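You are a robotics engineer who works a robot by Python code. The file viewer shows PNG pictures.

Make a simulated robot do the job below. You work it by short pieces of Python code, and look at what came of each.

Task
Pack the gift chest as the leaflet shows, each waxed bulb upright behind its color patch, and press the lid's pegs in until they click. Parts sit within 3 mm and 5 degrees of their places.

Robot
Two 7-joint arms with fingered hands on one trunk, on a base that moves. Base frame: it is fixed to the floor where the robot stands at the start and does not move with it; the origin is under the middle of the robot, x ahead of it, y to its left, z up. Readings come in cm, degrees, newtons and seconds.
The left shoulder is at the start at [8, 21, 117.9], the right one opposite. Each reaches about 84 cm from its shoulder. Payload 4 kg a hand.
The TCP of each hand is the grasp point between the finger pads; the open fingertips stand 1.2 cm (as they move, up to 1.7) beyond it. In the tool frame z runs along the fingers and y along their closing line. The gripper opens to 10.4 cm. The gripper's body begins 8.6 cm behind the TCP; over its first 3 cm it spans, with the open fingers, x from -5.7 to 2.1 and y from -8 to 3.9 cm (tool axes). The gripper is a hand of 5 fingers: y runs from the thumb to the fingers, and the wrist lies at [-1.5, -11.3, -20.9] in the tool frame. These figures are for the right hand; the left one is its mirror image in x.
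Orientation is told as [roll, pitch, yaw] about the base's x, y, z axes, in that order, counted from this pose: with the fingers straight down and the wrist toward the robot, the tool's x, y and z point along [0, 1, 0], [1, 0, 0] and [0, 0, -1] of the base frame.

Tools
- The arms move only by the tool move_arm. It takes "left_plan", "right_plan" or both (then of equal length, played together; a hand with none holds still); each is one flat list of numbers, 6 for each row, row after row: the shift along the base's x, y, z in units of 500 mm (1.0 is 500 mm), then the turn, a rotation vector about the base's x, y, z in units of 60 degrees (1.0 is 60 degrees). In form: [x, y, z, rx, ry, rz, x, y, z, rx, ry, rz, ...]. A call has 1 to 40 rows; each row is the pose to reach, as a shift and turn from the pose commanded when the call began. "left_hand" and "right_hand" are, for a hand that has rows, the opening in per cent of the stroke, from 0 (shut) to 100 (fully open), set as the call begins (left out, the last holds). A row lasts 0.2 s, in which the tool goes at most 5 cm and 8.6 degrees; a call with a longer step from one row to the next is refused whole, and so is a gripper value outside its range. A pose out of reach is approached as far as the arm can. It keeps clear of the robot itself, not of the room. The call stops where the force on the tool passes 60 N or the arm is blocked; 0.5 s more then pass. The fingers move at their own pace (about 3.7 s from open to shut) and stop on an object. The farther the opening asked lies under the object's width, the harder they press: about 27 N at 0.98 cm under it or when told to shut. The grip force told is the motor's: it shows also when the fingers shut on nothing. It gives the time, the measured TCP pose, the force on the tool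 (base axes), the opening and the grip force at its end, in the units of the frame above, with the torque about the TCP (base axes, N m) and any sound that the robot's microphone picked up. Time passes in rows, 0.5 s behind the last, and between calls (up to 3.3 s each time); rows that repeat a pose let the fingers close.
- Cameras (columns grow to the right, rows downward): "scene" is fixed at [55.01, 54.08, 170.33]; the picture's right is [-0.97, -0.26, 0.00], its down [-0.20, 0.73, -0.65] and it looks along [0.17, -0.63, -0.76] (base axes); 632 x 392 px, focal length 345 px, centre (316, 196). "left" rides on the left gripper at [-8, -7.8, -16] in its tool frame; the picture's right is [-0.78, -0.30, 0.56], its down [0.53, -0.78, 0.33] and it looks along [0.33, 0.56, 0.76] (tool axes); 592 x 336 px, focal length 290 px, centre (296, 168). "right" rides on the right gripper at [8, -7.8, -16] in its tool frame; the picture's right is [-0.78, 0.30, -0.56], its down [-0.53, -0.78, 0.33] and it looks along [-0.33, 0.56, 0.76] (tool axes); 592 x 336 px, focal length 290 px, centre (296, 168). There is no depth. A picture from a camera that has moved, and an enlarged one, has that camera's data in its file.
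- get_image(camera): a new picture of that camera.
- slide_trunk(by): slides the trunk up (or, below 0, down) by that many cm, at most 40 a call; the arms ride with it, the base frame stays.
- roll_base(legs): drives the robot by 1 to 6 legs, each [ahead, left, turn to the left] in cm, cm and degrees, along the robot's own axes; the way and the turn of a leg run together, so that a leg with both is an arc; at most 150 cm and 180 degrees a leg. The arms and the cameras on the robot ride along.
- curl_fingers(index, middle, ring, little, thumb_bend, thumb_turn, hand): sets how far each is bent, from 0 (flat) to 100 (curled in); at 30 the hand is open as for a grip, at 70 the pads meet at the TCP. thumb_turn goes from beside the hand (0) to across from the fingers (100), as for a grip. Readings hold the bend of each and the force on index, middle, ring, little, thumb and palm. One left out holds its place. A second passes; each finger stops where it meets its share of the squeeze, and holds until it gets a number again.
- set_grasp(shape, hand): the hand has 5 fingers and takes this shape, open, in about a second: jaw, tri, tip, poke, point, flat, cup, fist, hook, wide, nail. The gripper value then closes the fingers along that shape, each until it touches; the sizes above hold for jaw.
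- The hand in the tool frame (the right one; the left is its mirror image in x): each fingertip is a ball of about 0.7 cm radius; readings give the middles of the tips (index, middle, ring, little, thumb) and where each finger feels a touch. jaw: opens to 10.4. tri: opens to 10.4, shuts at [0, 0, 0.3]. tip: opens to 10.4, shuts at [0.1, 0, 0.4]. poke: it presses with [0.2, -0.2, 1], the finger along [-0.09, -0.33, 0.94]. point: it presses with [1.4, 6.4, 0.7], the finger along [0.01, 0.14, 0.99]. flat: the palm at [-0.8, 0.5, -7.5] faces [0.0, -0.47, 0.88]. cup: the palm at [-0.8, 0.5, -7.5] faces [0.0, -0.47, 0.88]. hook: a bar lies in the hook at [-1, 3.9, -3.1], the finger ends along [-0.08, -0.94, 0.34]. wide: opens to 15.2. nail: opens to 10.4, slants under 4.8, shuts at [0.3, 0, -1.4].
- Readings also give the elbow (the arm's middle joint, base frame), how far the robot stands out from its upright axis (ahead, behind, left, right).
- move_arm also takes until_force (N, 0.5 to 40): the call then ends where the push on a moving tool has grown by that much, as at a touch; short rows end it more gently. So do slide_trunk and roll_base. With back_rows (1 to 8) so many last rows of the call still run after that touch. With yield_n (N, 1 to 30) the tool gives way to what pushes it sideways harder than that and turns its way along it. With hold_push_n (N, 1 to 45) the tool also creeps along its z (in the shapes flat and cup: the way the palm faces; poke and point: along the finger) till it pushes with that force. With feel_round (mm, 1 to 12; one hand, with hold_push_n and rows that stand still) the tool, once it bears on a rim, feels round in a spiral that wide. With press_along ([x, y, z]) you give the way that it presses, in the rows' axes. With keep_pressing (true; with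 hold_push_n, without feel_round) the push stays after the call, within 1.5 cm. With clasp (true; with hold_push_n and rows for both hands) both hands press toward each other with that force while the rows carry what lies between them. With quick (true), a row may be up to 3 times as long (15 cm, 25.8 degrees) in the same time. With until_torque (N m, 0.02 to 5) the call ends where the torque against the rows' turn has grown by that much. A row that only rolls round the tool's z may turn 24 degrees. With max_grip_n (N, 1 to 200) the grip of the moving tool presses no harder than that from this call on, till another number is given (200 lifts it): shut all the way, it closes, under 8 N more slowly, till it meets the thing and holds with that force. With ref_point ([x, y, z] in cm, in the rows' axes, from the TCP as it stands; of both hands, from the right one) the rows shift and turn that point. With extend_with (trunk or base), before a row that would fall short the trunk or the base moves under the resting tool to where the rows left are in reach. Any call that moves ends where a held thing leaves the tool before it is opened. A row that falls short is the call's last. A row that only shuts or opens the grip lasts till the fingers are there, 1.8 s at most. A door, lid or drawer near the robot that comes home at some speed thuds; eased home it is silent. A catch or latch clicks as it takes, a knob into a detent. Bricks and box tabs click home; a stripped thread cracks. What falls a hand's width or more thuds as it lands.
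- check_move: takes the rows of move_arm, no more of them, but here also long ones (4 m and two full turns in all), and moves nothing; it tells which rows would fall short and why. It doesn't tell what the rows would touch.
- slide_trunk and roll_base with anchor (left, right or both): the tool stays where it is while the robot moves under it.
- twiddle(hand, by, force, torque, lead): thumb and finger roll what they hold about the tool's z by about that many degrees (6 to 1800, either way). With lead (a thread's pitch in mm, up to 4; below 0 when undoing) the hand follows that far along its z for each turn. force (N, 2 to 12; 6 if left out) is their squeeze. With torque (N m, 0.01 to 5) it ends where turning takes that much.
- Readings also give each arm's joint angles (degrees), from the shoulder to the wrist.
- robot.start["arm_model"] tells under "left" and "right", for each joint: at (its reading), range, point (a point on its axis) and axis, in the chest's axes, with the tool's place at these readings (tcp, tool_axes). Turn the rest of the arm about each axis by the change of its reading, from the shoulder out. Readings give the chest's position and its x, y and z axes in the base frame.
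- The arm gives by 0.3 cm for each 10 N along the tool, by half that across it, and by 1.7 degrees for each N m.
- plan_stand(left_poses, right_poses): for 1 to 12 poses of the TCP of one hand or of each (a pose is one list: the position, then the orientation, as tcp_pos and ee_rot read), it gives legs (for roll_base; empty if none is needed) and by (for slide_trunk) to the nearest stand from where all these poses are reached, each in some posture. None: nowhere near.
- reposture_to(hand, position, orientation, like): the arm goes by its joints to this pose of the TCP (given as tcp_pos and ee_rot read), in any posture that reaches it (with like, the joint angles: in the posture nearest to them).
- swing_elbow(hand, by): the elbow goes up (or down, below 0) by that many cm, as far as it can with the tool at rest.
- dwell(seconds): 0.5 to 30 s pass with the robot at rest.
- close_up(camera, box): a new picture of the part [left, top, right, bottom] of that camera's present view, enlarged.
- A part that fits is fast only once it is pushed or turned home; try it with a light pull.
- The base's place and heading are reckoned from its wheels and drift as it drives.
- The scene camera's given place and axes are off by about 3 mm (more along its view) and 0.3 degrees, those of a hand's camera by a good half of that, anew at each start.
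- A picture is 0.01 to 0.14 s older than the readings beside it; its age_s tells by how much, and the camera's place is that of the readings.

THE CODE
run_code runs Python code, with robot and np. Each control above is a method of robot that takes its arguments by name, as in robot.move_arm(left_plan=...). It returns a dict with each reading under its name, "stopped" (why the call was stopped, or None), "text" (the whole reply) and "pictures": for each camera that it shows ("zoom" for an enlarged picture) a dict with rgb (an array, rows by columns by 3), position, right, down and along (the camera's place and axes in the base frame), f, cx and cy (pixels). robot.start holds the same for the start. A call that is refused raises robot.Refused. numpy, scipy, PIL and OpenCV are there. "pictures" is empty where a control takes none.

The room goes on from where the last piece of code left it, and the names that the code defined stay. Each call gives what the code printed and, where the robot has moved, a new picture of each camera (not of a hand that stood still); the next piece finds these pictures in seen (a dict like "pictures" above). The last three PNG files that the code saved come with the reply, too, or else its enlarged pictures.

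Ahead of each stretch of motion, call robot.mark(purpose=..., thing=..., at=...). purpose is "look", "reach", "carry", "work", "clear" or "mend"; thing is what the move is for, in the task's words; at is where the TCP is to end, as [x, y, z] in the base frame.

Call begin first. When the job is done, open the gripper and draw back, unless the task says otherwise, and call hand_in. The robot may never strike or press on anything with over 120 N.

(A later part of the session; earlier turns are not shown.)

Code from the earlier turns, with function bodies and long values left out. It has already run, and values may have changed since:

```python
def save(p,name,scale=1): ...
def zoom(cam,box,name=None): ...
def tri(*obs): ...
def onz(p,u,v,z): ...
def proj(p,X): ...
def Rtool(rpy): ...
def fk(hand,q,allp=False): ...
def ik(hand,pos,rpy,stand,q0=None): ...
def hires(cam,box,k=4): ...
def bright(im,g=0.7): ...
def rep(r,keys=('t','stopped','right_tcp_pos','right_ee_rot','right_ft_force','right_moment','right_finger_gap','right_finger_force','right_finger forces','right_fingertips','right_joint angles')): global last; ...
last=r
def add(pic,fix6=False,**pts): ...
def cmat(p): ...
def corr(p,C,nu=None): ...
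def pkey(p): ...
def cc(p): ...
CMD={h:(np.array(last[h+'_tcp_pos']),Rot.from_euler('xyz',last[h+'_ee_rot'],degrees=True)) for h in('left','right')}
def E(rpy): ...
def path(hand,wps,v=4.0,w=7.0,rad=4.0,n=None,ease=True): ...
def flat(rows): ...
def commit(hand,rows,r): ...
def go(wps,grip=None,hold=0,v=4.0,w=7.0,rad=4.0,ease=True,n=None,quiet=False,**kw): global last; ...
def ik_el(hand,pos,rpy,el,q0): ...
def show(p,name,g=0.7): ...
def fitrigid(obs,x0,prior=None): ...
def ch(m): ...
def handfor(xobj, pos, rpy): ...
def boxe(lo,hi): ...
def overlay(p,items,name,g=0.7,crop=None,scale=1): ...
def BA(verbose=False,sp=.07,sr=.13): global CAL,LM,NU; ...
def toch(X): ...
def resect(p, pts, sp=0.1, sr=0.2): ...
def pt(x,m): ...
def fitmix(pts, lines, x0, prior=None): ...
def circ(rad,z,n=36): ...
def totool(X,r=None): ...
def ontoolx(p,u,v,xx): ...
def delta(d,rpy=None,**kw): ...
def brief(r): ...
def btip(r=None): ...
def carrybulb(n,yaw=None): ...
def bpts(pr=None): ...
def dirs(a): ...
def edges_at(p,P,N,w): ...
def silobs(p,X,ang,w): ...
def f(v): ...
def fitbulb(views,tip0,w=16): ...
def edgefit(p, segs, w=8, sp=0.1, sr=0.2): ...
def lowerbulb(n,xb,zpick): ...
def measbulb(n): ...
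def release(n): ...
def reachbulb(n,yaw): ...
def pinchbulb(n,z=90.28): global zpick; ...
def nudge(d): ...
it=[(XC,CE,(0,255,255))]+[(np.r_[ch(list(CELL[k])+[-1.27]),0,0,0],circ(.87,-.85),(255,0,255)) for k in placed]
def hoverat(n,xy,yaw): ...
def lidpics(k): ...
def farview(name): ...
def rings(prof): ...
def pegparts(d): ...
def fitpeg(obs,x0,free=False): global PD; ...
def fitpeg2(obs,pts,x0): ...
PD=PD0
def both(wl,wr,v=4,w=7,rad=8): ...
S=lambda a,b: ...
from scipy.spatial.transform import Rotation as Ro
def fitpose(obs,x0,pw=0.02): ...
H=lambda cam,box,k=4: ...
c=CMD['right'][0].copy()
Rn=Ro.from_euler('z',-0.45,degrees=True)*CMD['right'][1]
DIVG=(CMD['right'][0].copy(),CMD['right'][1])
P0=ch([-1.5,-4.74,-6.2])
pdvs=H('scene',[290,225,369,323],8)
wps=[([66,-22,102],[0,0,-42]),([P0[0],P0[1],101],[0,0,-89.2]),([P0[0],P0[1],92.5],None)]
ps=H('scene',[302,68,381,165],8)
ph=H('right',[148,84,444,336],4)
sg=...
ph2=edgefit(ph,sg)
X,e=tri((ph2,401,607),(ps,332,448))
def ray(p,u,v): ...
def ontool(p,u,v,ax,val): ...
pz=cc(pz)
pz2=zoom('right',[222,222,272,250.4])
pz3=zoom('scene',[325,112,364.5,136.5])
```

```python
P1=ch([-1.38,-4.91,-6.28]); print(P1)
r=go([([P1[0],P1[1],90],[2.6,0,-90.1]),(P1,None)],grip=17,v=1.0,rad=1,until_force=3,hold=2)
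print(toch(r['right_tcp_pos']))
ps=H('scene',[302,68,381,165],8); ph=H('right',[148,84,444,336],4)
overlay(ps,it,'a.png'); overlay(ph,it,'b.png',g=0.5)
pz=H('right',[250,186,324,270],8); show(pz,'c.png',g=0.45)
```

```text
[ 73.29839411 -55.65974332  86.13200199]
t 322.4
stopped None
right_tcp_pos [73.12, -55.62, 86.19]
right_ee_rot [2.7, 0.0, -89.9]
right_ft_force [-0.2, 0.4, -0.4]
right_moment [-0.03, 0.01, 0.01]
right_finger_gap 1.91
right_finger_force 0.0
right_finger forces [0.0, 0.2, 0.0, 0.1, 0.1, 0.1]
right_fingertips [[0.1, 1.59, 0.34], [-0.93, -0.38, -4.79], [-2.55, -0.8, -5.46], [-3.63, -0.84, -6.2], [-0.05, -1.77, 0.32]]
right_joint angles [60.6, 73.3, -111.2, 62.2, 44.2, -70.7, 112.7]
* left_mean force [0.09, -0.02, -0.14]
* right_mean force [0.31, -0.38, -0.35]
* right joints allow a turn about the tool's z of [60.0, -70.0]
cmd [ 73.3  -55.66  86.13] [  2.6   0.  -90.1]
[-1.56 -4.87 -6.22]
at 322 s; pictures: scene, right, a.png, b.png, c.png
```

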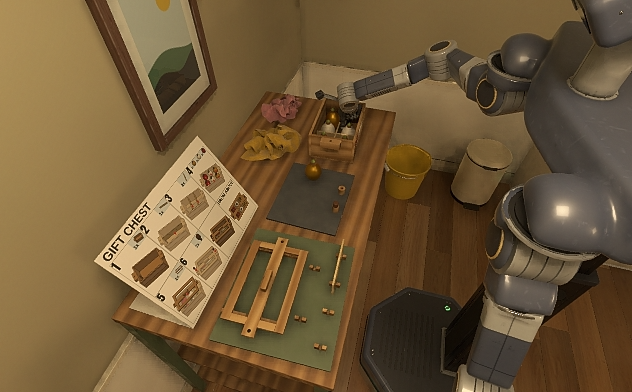

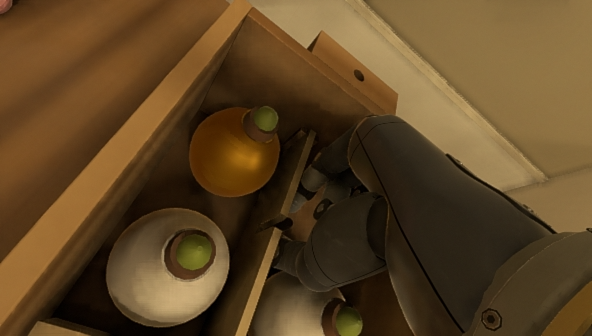

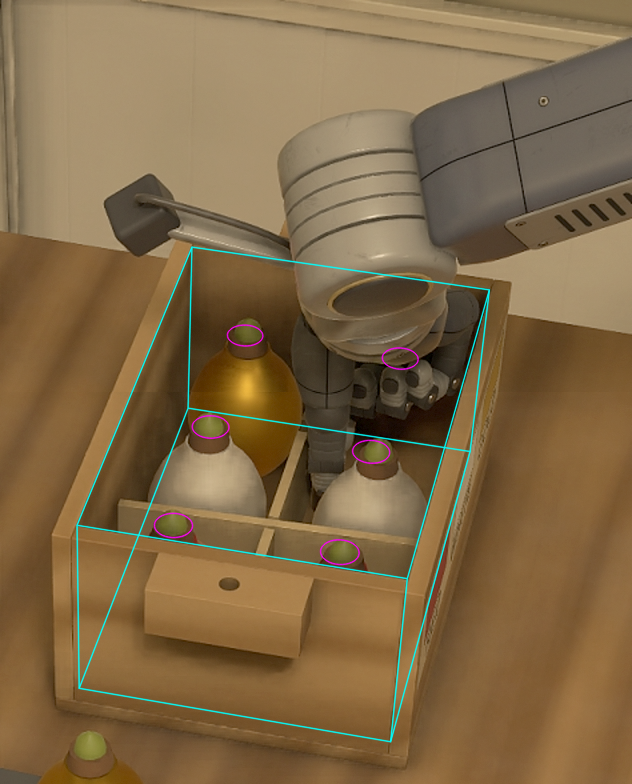

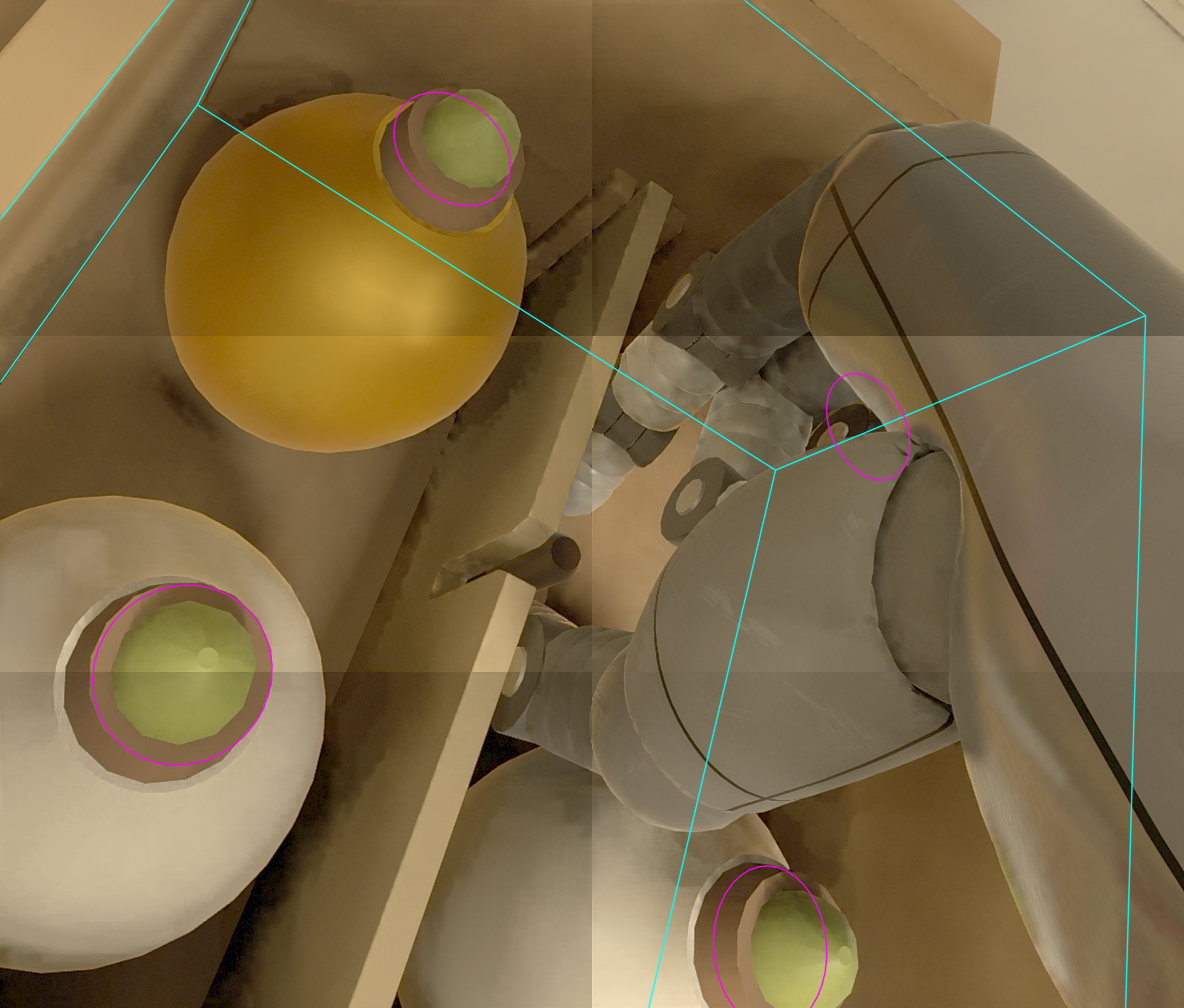

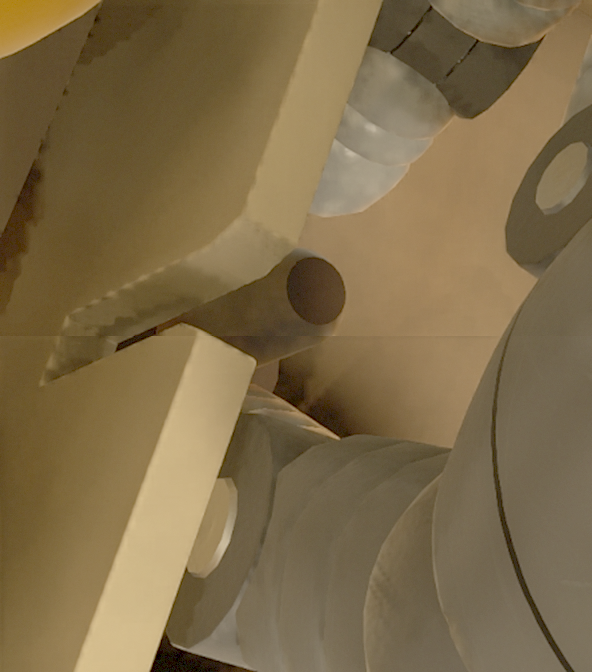

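```python
X=onz(pz,315,290,92.41-5.85); print('peg tip',toch(X),totool(X),totool(X-[0,0,0.7]))
print('tri',[ (toch(a),totool(a),e) for a,e in [tri((pz,315,290),(ph2,401,607))]])
print('slot',[toch(onz(ph,*uv,88.3)) for uv in [(528,517),(557,529),(503,570),(535,589),(651,182),(672,195)]])
print('slot before',[toch(onz(ph2,*uv,88.3)) for uv in [(363,585),(385,596),(339,628),(363,642),(489,306),(505,316)]])
```

```text
peg tip [-1.32 -4.93 -5.85] [ 0.26  0.06 -0.36] [0.22 0.06 0.34]
tri [(array([-1.05, -4.64, -5.26]), array([ 0.55, -0.23, -0.94]), [0.01, 0.01])]
slot [array([ 0.2 , -4.3 , -4.11]), array([-0.28, -4.37, -4.11]), array([ 0.28, -3.41, -4.11]), array([-0.27, -3.4 , -4.11]), array([  0.2 , -11.1 ,  -4.11]), array([ -0.26, -11.14,  -4.11])]
slot before [array([ 0.21, -4.25, -4.11]), array([-0.27, -4.27, -4.11]), array([ 0.28, -3.34, -4.11]), array([-0.24, -3.33, -4.11]), array([  0.25, -11.01,  -4.11]), array([ -0.17, -11.04,  -4.11])]
at 322 s; pictures: none, as the robot has not moved
```

```python
r=go([(CMD['right'][0]+np.array([0.17,0,-0.03]),None)],v=0.4,quiet=True)
print(toch(r['right_tcp_pos']),r['right_ee_rot'],r['right_ft_force'],r['right_finger forces'])
pz=H('right',[250,186,324,270],8); show(pz,'c.png',g=0.45)
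# where the tip should appear for a centred pinch
T=np.array(r['right_tcp_pos']); Rt=Rtool(r['right_ee_rot']); Rt=Rt.as_matrix() if hasattr(Rt,'as_matrix') else Rt
for dz in (0.6,0.7,0.8): print(proj(pz,T+Rt@np.array([0.04,-0.06,0.34])+[0,0,dz]))
```

```text
[-1.27 -4.92 -6.1 ] [2.7, 0.0, -89.9] [-0.1, -0.7, 0.0] [0.1, 0.0, 0.0, 0.1, 0.0, 0.1]
[336.74202616 299.5568347 ]
[343.0765963  296.95268954]
[349.46381688 294.32689976]
at 324 s; pictures: scene, c.png
```

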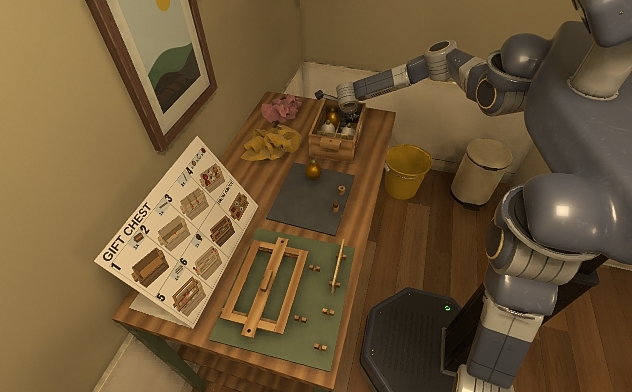

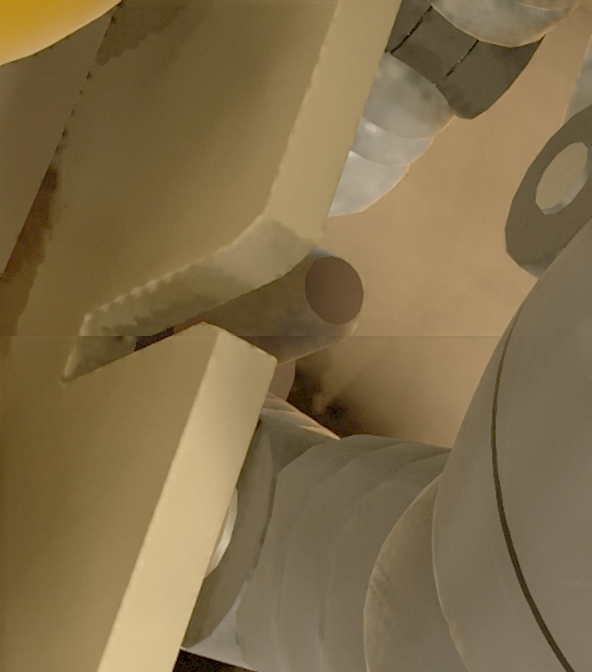

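```python
r=go([],grip=0,max_grip_n=4)
pz=H('right',[250,186,324,270],8); show(pz,'c.png',g=0.45)
```

```text
t 325.0
stopped None
right_tcp_pos [73.41, -55.7, 86.31]
right_ee_rot [2.7, 0.0, -89.9]
right_ft_force [0.0, 0.7, -0.1]
right_moment [-0.03, 0.0, 0.02]
right_finger_gap 0.67
right_finger_force 2.6
right_finger forces [2.7, 0.0, 0.0, 0.0, 2.6, 0.0]
right_fingertips [[0.1, 0.93, 0.3], [-0.9, -0.33, -5.09], [-2.48, -0.65, -5.81], [-3.62, -0.73, -6.5], [0.03, -1.01, 0.31]]
right_joint angles [60.4, 73.2, -111.0, 62.0, 44.2, -70.8, 112.6]
* left_mean force [0.31, 0.15, -0.01]
* right_mean force [0.07, 0.18, 0.16]
* right_touch [[-0.1, 0.44, 0.22], None, None, None, [-0.11, -0.35, 0.31]]
* right joints allow a turn about the tool's z of [60.0, -70.0]
cmd [ 73.47 -55.66  86.1 ] [  2.6   0.  -90.1]
at 325 s; pictures: scene, right, c.png
```

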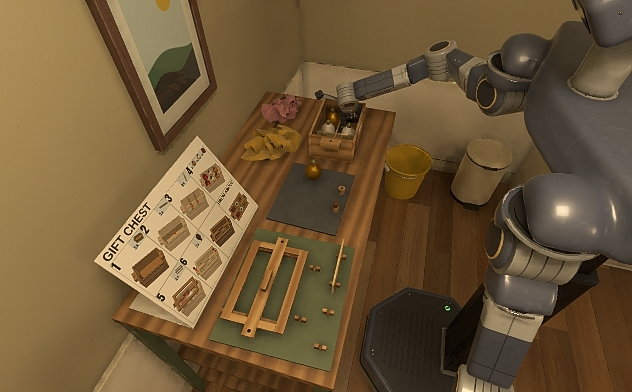

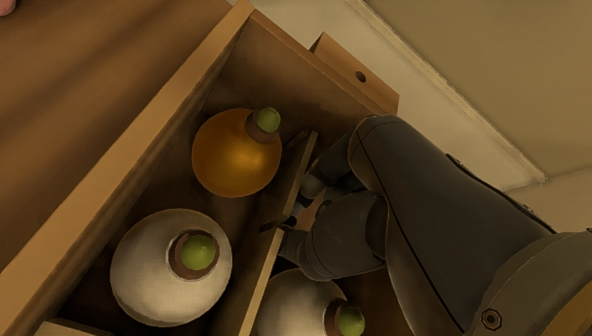

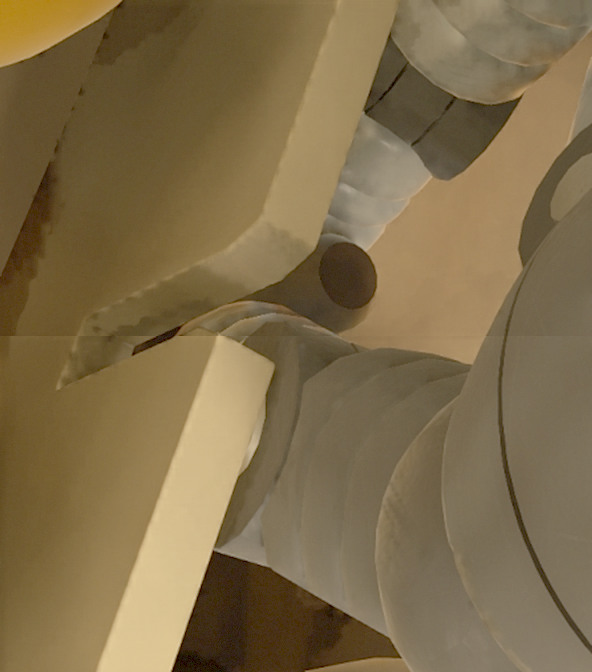

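```python
r=go([(CMD['right'][0]+np.array([-0.2,0,0.7]),None)],v=0.4,max_grip_n=3,hold=1)
pz=H('right',[250,186,324,270],8); show(pz,'c.png',g=0.45)
```

```text
t 326.2
stopped None
right_tcp_pos [73.18, -55.84, 86.92]
right_ee_rot [2.7, -0.1, -89.9]
right_ft_force [0.0, 0.9, -0.5]
right_moment [-0.01, 0.03, -0.02]
right_finger_gap 0.58
right_finger_force 3.2
right_finger forces [2.5, 0.0, 0.1, 0.0, 2.7, 0.1]
right_fingertips [[0.26, 0.91, 0.42], [-0.92, -0.32, -5.27], [-2.52, -0.75, -6.06], [-3.6, -0.73, -6.57], [0.04, -0.91, 0.37]]
right_joint angles [61.1, 74.0, -110.6, 63.3, 44.4, -71.7, 112.4]
* right_touch [[0.0, 0.39, 0.42], None, None, None, [-0.16, -0.32, 0.25]]
* right joints allow a turn about the tool's z of [60.0, -70.0]
cmd [ 73.27 -55.66  86.8 ] [  2.6   0.  -90.1]
at 326 s; pictures: scene, right, c.png
```

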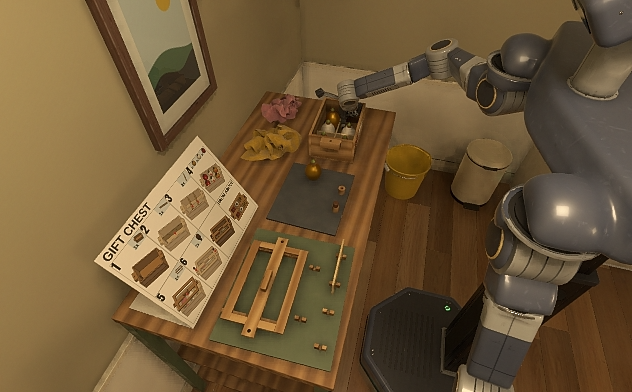

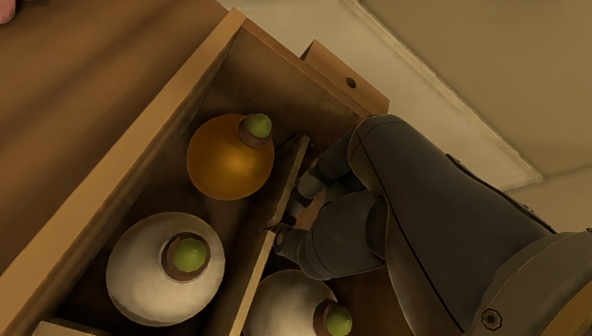

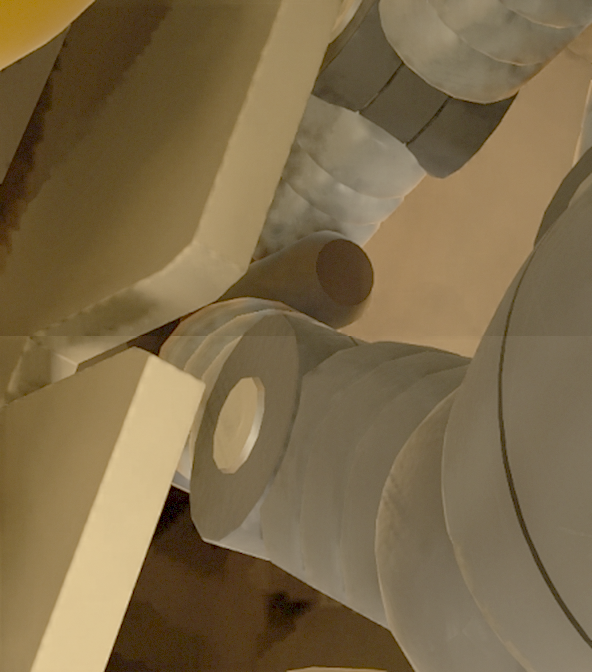

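```python
robot.mark(purpose="mend", thing="peg", at=[72.5,-55.7,97.5])
r=go([([73.15,-55.66,89.5],[1.5,0,-90]),([72.6,-55.66,94],[1.5,0,-88]),([72.5,-55.66,98],[1.5,0,-85])],v=1.5,rad=1.5)
pz=H('right',[250,186,324,270],8); show(pz,'c.png',g=0.5)
ps=H('scene',[302,68,381,165],8); overlay(ps,it,'a.png')
```

```text
t 328.7
stopped None
right_tcp_pos [72.49, -55.68, 98.07]
right_ee_rot [1.2, 0.0, -85.2]
right_ft_force [-0.2, 1.4, -0.2]
right_moment [-0.04, 0.02, 0.01]
right_finger_gap 0.58
right_finger_force 3.2
right_finger forces [2.6, 0.0, 0.1, 0.0, 2.7, 0.0]
right_fingertips [[0.26, 0.91, 0.42], [-0.92, -0.32, -5.27], [-2.52, -0.75, -6.06], [-3.6, -0.73, -6.57], [0.04, -0.91, 0.37]]
right_joint angles [67.2, 86.9, -104.6, 76.7, 52.7, -79.9, 103.7]
* right_touch [[-0.02, 0.44, 0.44], None, None, None, [-0.1, -0.27, 0.19]]
* right joints allow a turn about the tool's z of [80.0, -70.0]
cmd [ 72.5  -55.66  98.  ] [  1.5   0.  -85. ]
at 329 s; pictures: scene, right, c.png, a.png
```

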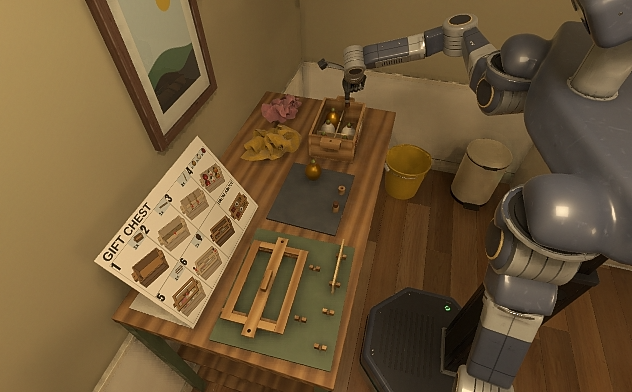

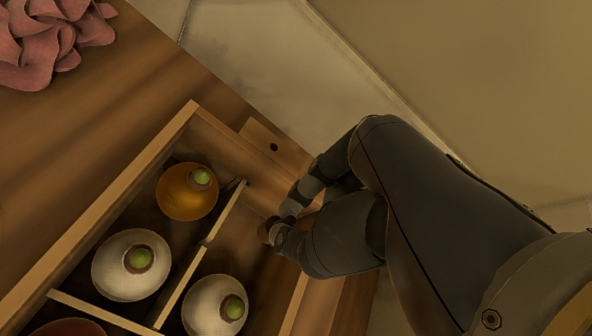

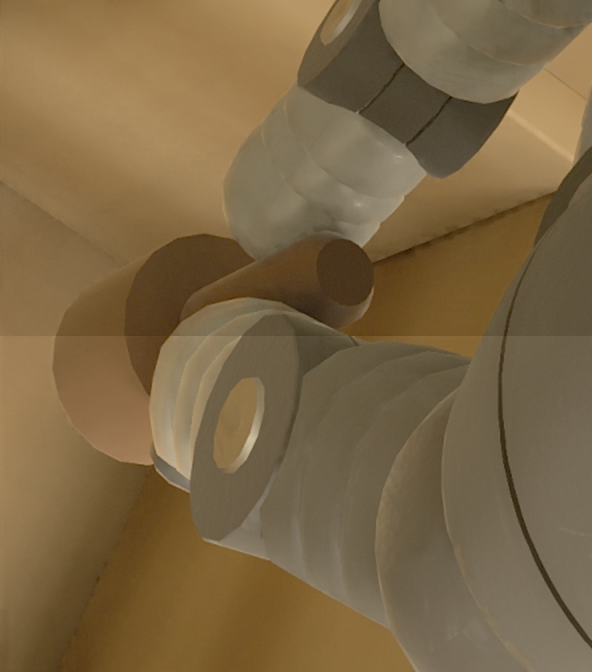

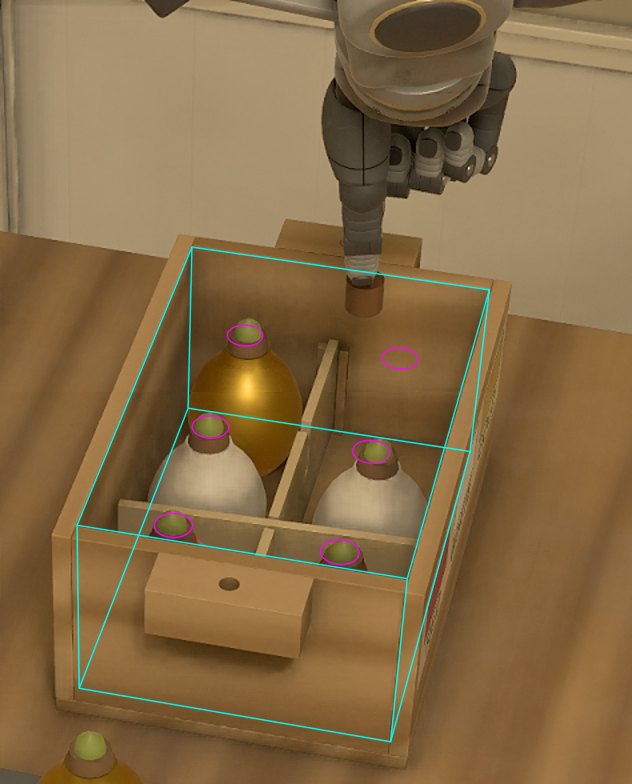

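```python
print(CMD['left'])
rl=path('left',[([66,25,104],[0,0,-10]),([73,-11,98],[0,0,-30]),([73,-11,86],None)],v=4.5,rad=5)
print(robot.check_move(left_plan=flat(rl))['text'])
wps=[([72.5,-36,99],[2.5,-2,-62]),([73,-11,97],[2.7,-3,-30]),([73,-11,86.9],None)]
print(robot.check_move(right_plan=flat(path('right',wps,v=3,rad=5)))['text'])
```

```text
(array([48.06, 62.04, 97.  ]), Rotation.from_matrix(array([[ 0.93969119, -0.34201676, -0.00223701],
                            [ 0.34201962,  0.93969223,  0.00104314],
                            [ 0.00174533, -0.00174533,  0.99999695]])))
every row is in reach
left fingertips at the last pose, as now bent (base frame): [[77.7, -14.5, 85.7], [78.6, -13.1, 85.6], [79.5, -11.6, 86.0], [80.0, -10.2, 87.9], [67.8, -8.1, 85.8]]
every row is in reach
right fingertips at the last pose, as now bent (base frame): [[73.8, -11.3, 86.6], [71.9, -11.8, 92.2], [70.7, -13.0, 92.8], [70.1, -13.9, 93.4], [72.2, -10.6, 86.6]]
at 329 s; pictures: scene
```

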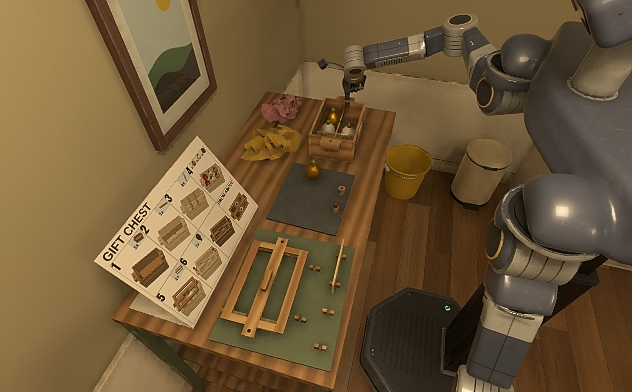

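```python
rl=path('left',[([66,25,104],[0,0,-10]),([74.5,-11.5,98],[0,0,-30]),([74.5,-11.5,85.5],None)],v=4.5,rad=5)
t=robot.check_move(left_plan=flat(rl))['text']; print(t)
assert t.startswith('every')
robot.mark(purpose="mend", thing="peg", at=[74.5,-11.5,86.25])
wps=[([72.5,-36,99],[2.5,-2,-62]),([74.5,-11.5,97],[2.7,-3,-25]),([74.5,-11.5,86.7],None)]
r=go(wps,v=3,rad=5)
pz=H('right',[250,186,324,270],8); show(pz,'c.png',g=0.5)
ps=H('scene',[270,170,349,219],8); show(ps,'a.png')
```

```text
every row is in reach
left fingertips at the last pose, as now bent (base frame): [[79.2, -15.0, 85.2], [80.1, -13.6, 85.1], [81.0, -12.1, 85.5], [81.5, -10.7, 87.4], [69.3, -8.6, 85.3]]
t 333.6
stopped None
right_tcp_pos [74.31, -11.62, 86.84]
right_ee_rot [2.8, -2.8, -25.1]
right_ft_force [0.3, 0.3, 0.0]
right_moment [0.02, -0.01, -0.01]
right_finger_gap 0.58
right_finger_force 3.0
right_finger forces [2.7, 0.0, 0.0, 0.0, 2.6, 0.1]
right_fingertips [[0.26, 0.91, 0.42], [-0.92, -0.32, -5.27], [-2.52, -0.75, -6.06], [-3.6, -0.73, -6.57], [0.04, -0.91, 0.37]]
right_joint angles [22.6, 71.9, -117.1, 90.0, 28.6, -75.3, 117.2]
* right_touch [[0.06, 0.4, 0.44], None, None, None, [-0.07, -0.32, 0.28]]
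* right joints allow a turn about the tool's z of [110.0, -360.0]
cmd [ 74.5 -11.5  86.7] [  2.7  -3.  -25. ]
at 334 s; pictures: scene, right, c.png, a.png
```

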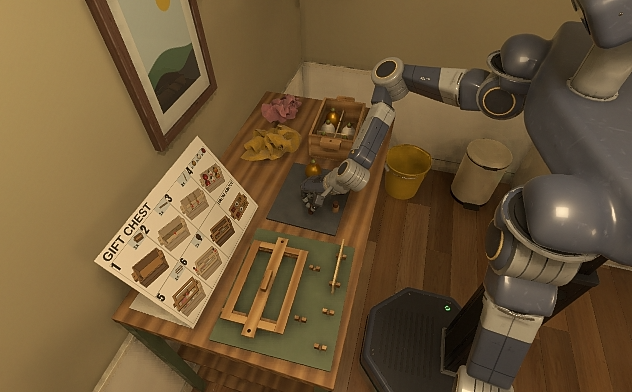

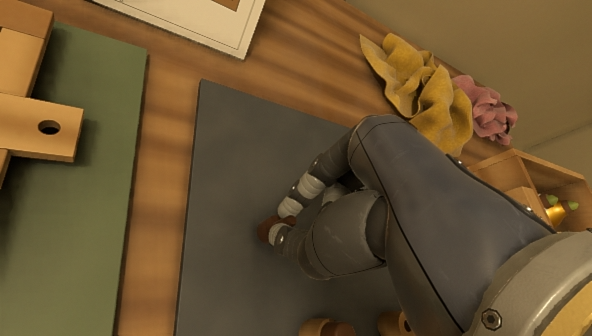

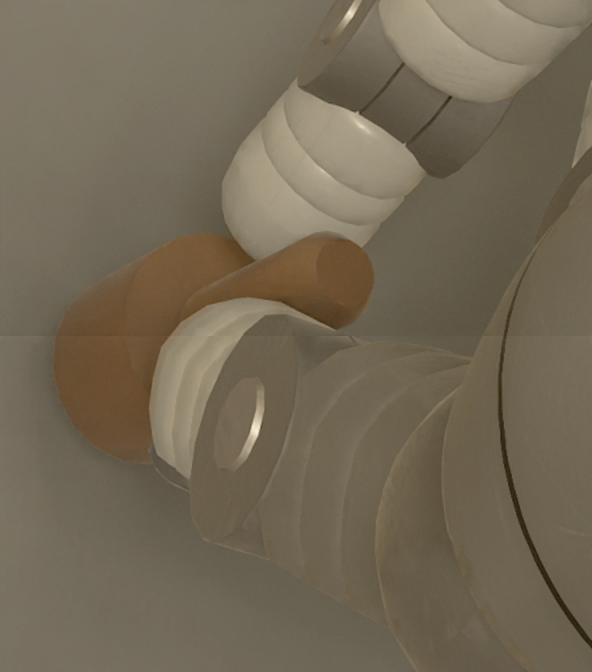

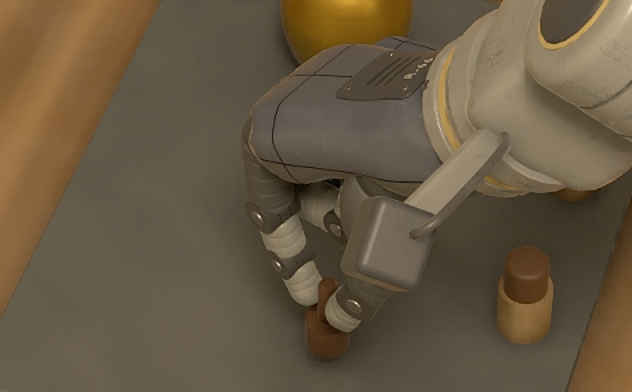

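```python
X,e=tri((pz,345,271),(ps,328,283)); print('tip',X,totool(X),e)
r=go([([74.45,-11.55,86.1],None)],v=0.3,hold=1)
pz=H('right',[250,186,324,270],8); show(pz,'c.png',g=0.5)
ps=H('scene',[270,170,349,219],8); show(ps,'a.png')
```

```text
tip [ 74.26 -11.08  87.9 ] [ 0.52 -0.22 -1.05] [0.02, 0.02]
t 334.8
stopped None
right_tcp_pos [74.43, -11.69, 86.29]
right_ee_rot [2.8, -2.8, -25.1]
right_ft_force [0.7, 0.1, -0.3]
right_moment [-0.01, -0.01, -0.03]
right_finger_gap 0.58
right_finger_force 2.9
right_finger forces [2.6, 0.0, 0.0, 0.0, 2.6, 0.0]
right_fingertips [[0.26, 0.91, 0.42], [-0.92, -0.32, -5.27], [-2.52, -0.75, -6.06], [-3.6, -0.73, -6.57], [0.04, -0.91, 0.37]]
right_joint angles [22.5, 71.1, -117.5, 89.3, 27.9, -74.9, 117.4]
* right_touch [[-0.05, 0.36, 0.34], None, None, None, [-0.12, -0.31, 0.27]]
* right joints allow a turn about the tool's z of [110.0, -360.0]
cmd [ 74.45 -11.55  86.1 ] [  2.7  -3.  -25. ]
at 335 s; pictures: scene, right, c.png, a.png
```

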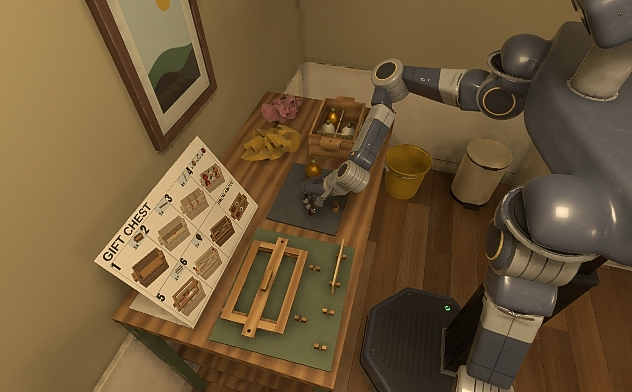

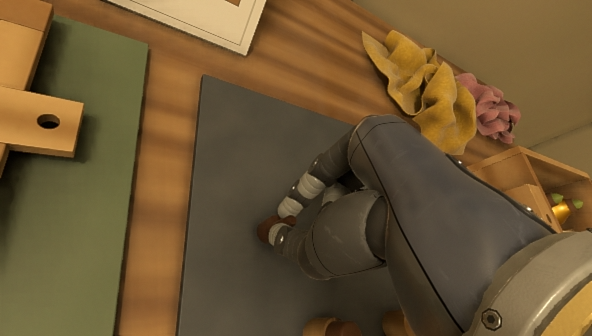

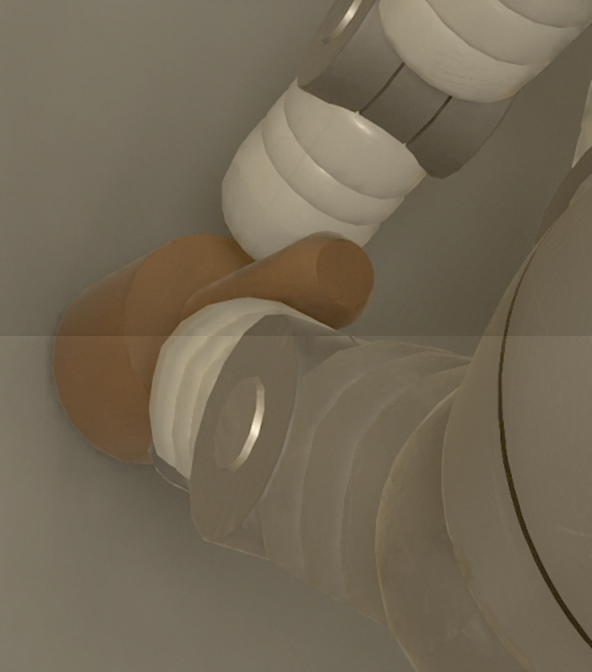

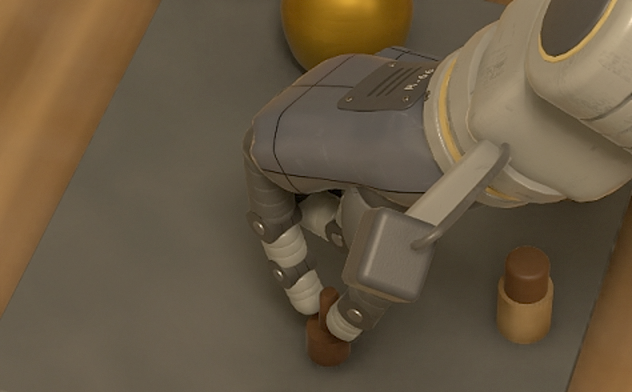

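```python
r=go([([74.45,-11.55,86.0],None)],grip=22,hold=2,quiet=True)
robot.mark(purpose="mend", thing="short divider", at=[61.75,4.45,88.1])
r=go([([74.45,-11.55,90],None),([72.5,-9.5,94.5],[1,-3,-20])],v=3,rad=1.5,quiet=True)
ppg=H('right',[148,168,296,336],8); ppgs=H('scene',[270,170,349,219],8)
r=robot.set_grasp(shape='tri',hand='right')
r=go([([61.72,4.45,95],DIVG[1]),([61.72,4.45,90.5],None)],grip=18,v=2.2,rad=3)
ps=H('scene',[290,225,369,323],8); ph=H('right',[74,84,370,336],4)
show(ps,'a.png'); show(ph,'b.png'); show(ppg,'c.png')
```

```text
t 341.3
stopped None
right_tcp_pos [61.66, 4.51, 90.56]
right_ee_rot [-6.4, -3.0, 2.2]
right_ft_force [-0.6, -0.3, 0.3]
right_moment [0.0, 0.01, -0.05]
right_finger_gap 1.89
right_finger_force 0.1
right_finger forces [0.0, 0.0, 0.0, 0.0, 0.1, 0.0]
right_fingertips [[0.75, 1.6, 0.43], [-0.86, 1.61, 0.44], [-2.46, -0.69, -5.51], [-3.62, -0.79, -6.18], [0.02, -1.79, 0.3]]
right_joint angles [-6.9, 74.1, -113.0, 96.6, 34.5, -90.3, 112.4]
* right joints allow a turn about the tool's z of [90.0, -80.0]
cmd [61.72  4.45 90.5 ] [-6.18 -2.84  2.27]
at 341 s; pictures: scene, right, a.png, b.png, c.png
```

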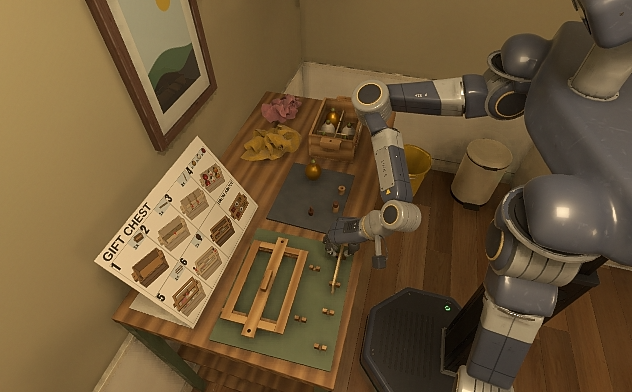

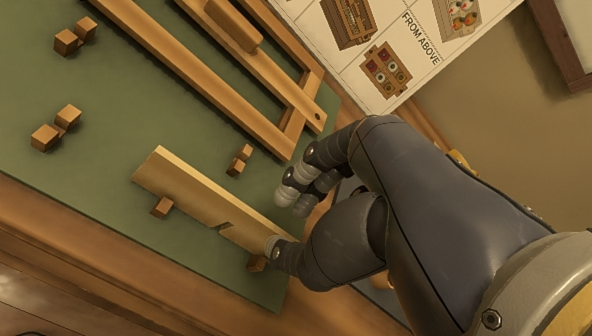

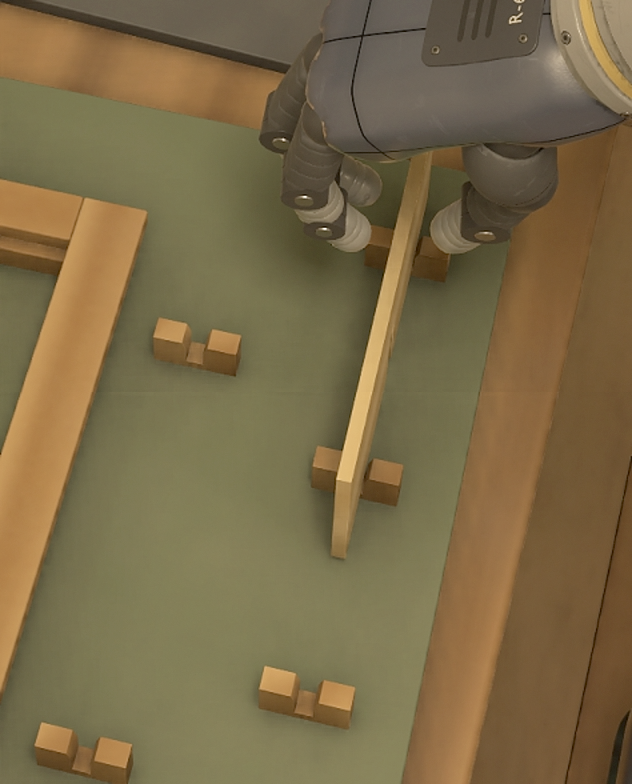

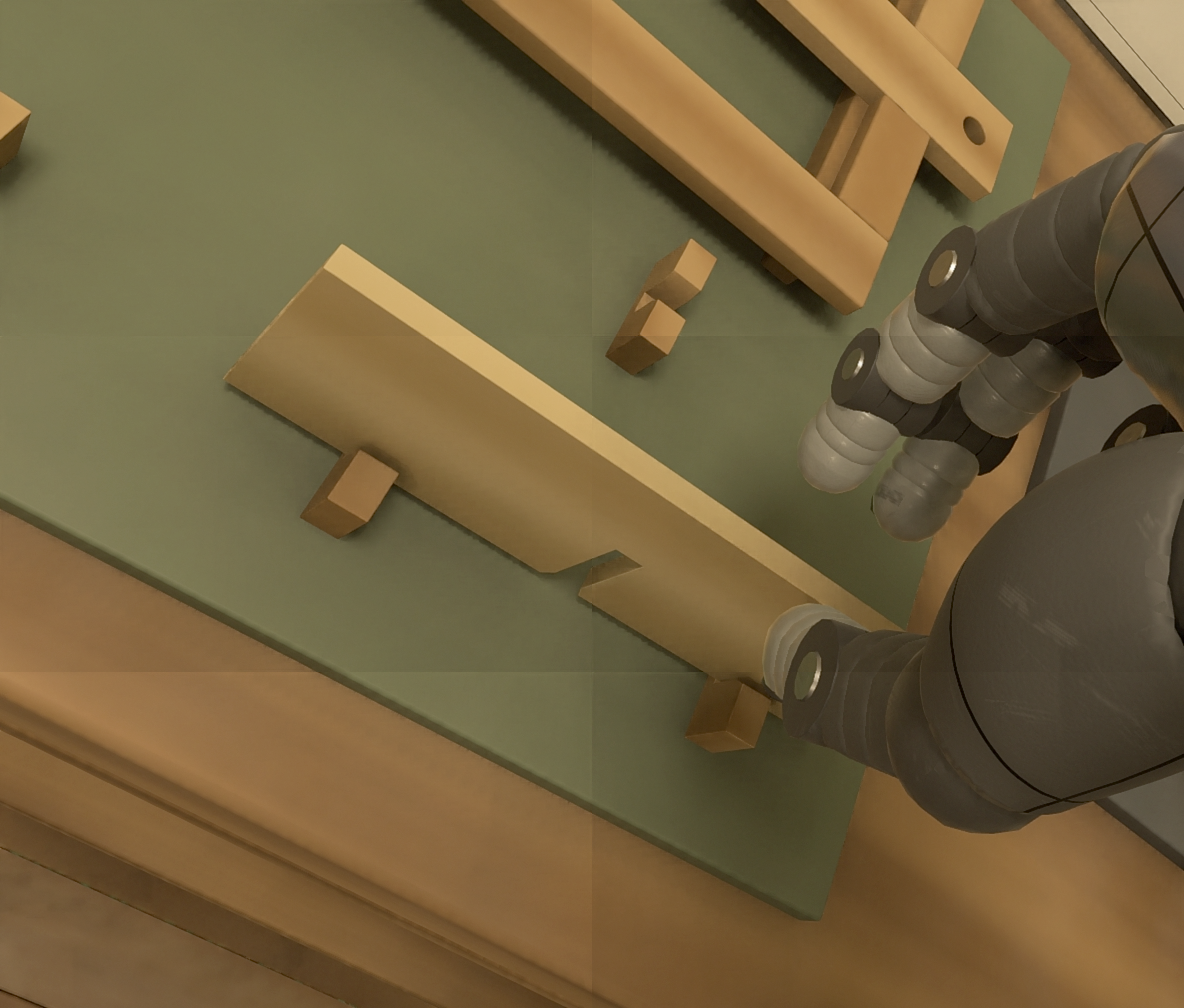

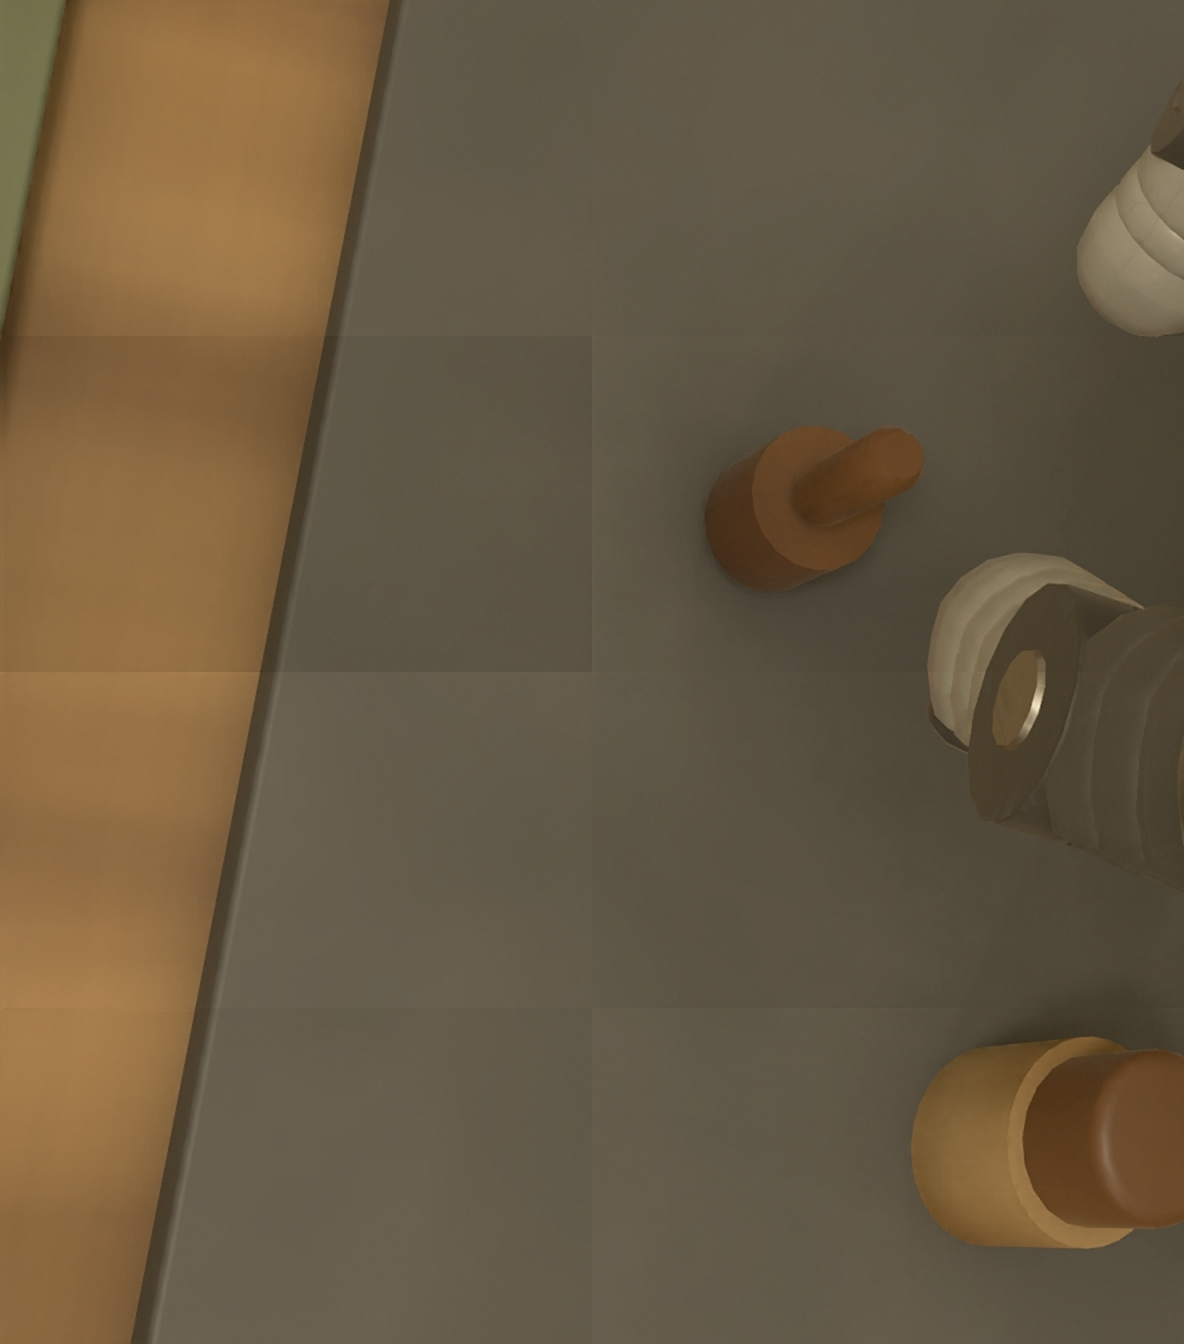

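```python
print('standing peg',onz(ppg,900,455,86.55),onz(ppg,818,498,84.4))
obs=[(ph,(7.25,-.25,0),(343,244),1),(ph,(7.25,.25,0),(325,263),1),(ph,(7.25,.25,-5.6),(223,379),1),
(ps,(7.25,.25,0),(351,482),1),(ps,(7.25,-.25,0),(335,480),1),(ps,(7.25,.25,-5.6),(346,557),1),(ps,(7.25,-.25,-5.6),(331,555),1),
(pdvs,(-7.25,.25,0),(436,114),1),(pdvs,(-7.25,-.25,0),(422,112),1)]
xd=fitpose(obs,[61.6,6.2,88.7,0,0,91]); print(xd)
gp=pt(xd,(-1.97,-0.06,-0.62)); print(gp)
r=go([(gp,None)],v=1.5,quiet=True); print(r['right_tcp_pos'])
r=go([],grip=0,max_grip_n=14)
ph=H('right',[74,84,370,336],4); show(ph,'b.png')
```

```text
standing peg [ 74.52 -11.67  86.55] [ 74.49 -11.66  84.4 ]
res [ 0.5 -2.6 -1.2  3.  -1.7  1.  -1.1 -0.7 -0.3 -2.2 -1.9  1.3 -1.5 -0.1
  0.2 -0.9  0.3 -1.7]
[61.69092395  6.42026972 88.90677482  0.16252171  0.10984466 91.00219479]
[61.78363357  4.4504046  88.29038505]
[61.84, 4.28, 88.37]
t 344.1
stopped None
right_tcp_pos [61.82, 4.28, 88.41]
right_ee_rot [-6.4, -3.0, 2.2]
right_ft_force [0.1, -1.0, -0.4]
right_moment [-0.01, 0.0, -0.01]
right_finger_gap 0.04
right_finger_force 13.9
right_finger forces [6.4, 7.9, 0.1, 0.1, 14.3, 0.0]
right_fingertips [[0.97, 0.63, 0.39], [-0.92, 0.7, 0.45], [-2.36, -0.67, -6.14], [-3.55, -0.78, -6.62], [0.03, -0.85, 0.37]]
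right_joint angles [-7.0, 71.5, -114.8, 94.0, 32.0, -88.1, 112.9]
* left_mean force [-0.06, -0.03, -0.14]
* right_mean force [0.0, 0.02, 0.25]
* right_touch [[0.98, 0.18, 0.37], [-0.93, 0.2, 0.34], None, None, [0.0, -0.27, 0.42]]
* right joints allow a turn about the tool's z of [90.0, -80.0]
cmd [61.78  4.45 88.29] [-6.18 -2.84  2.27]
at 344 s; pictures: scene, right, b.png
```

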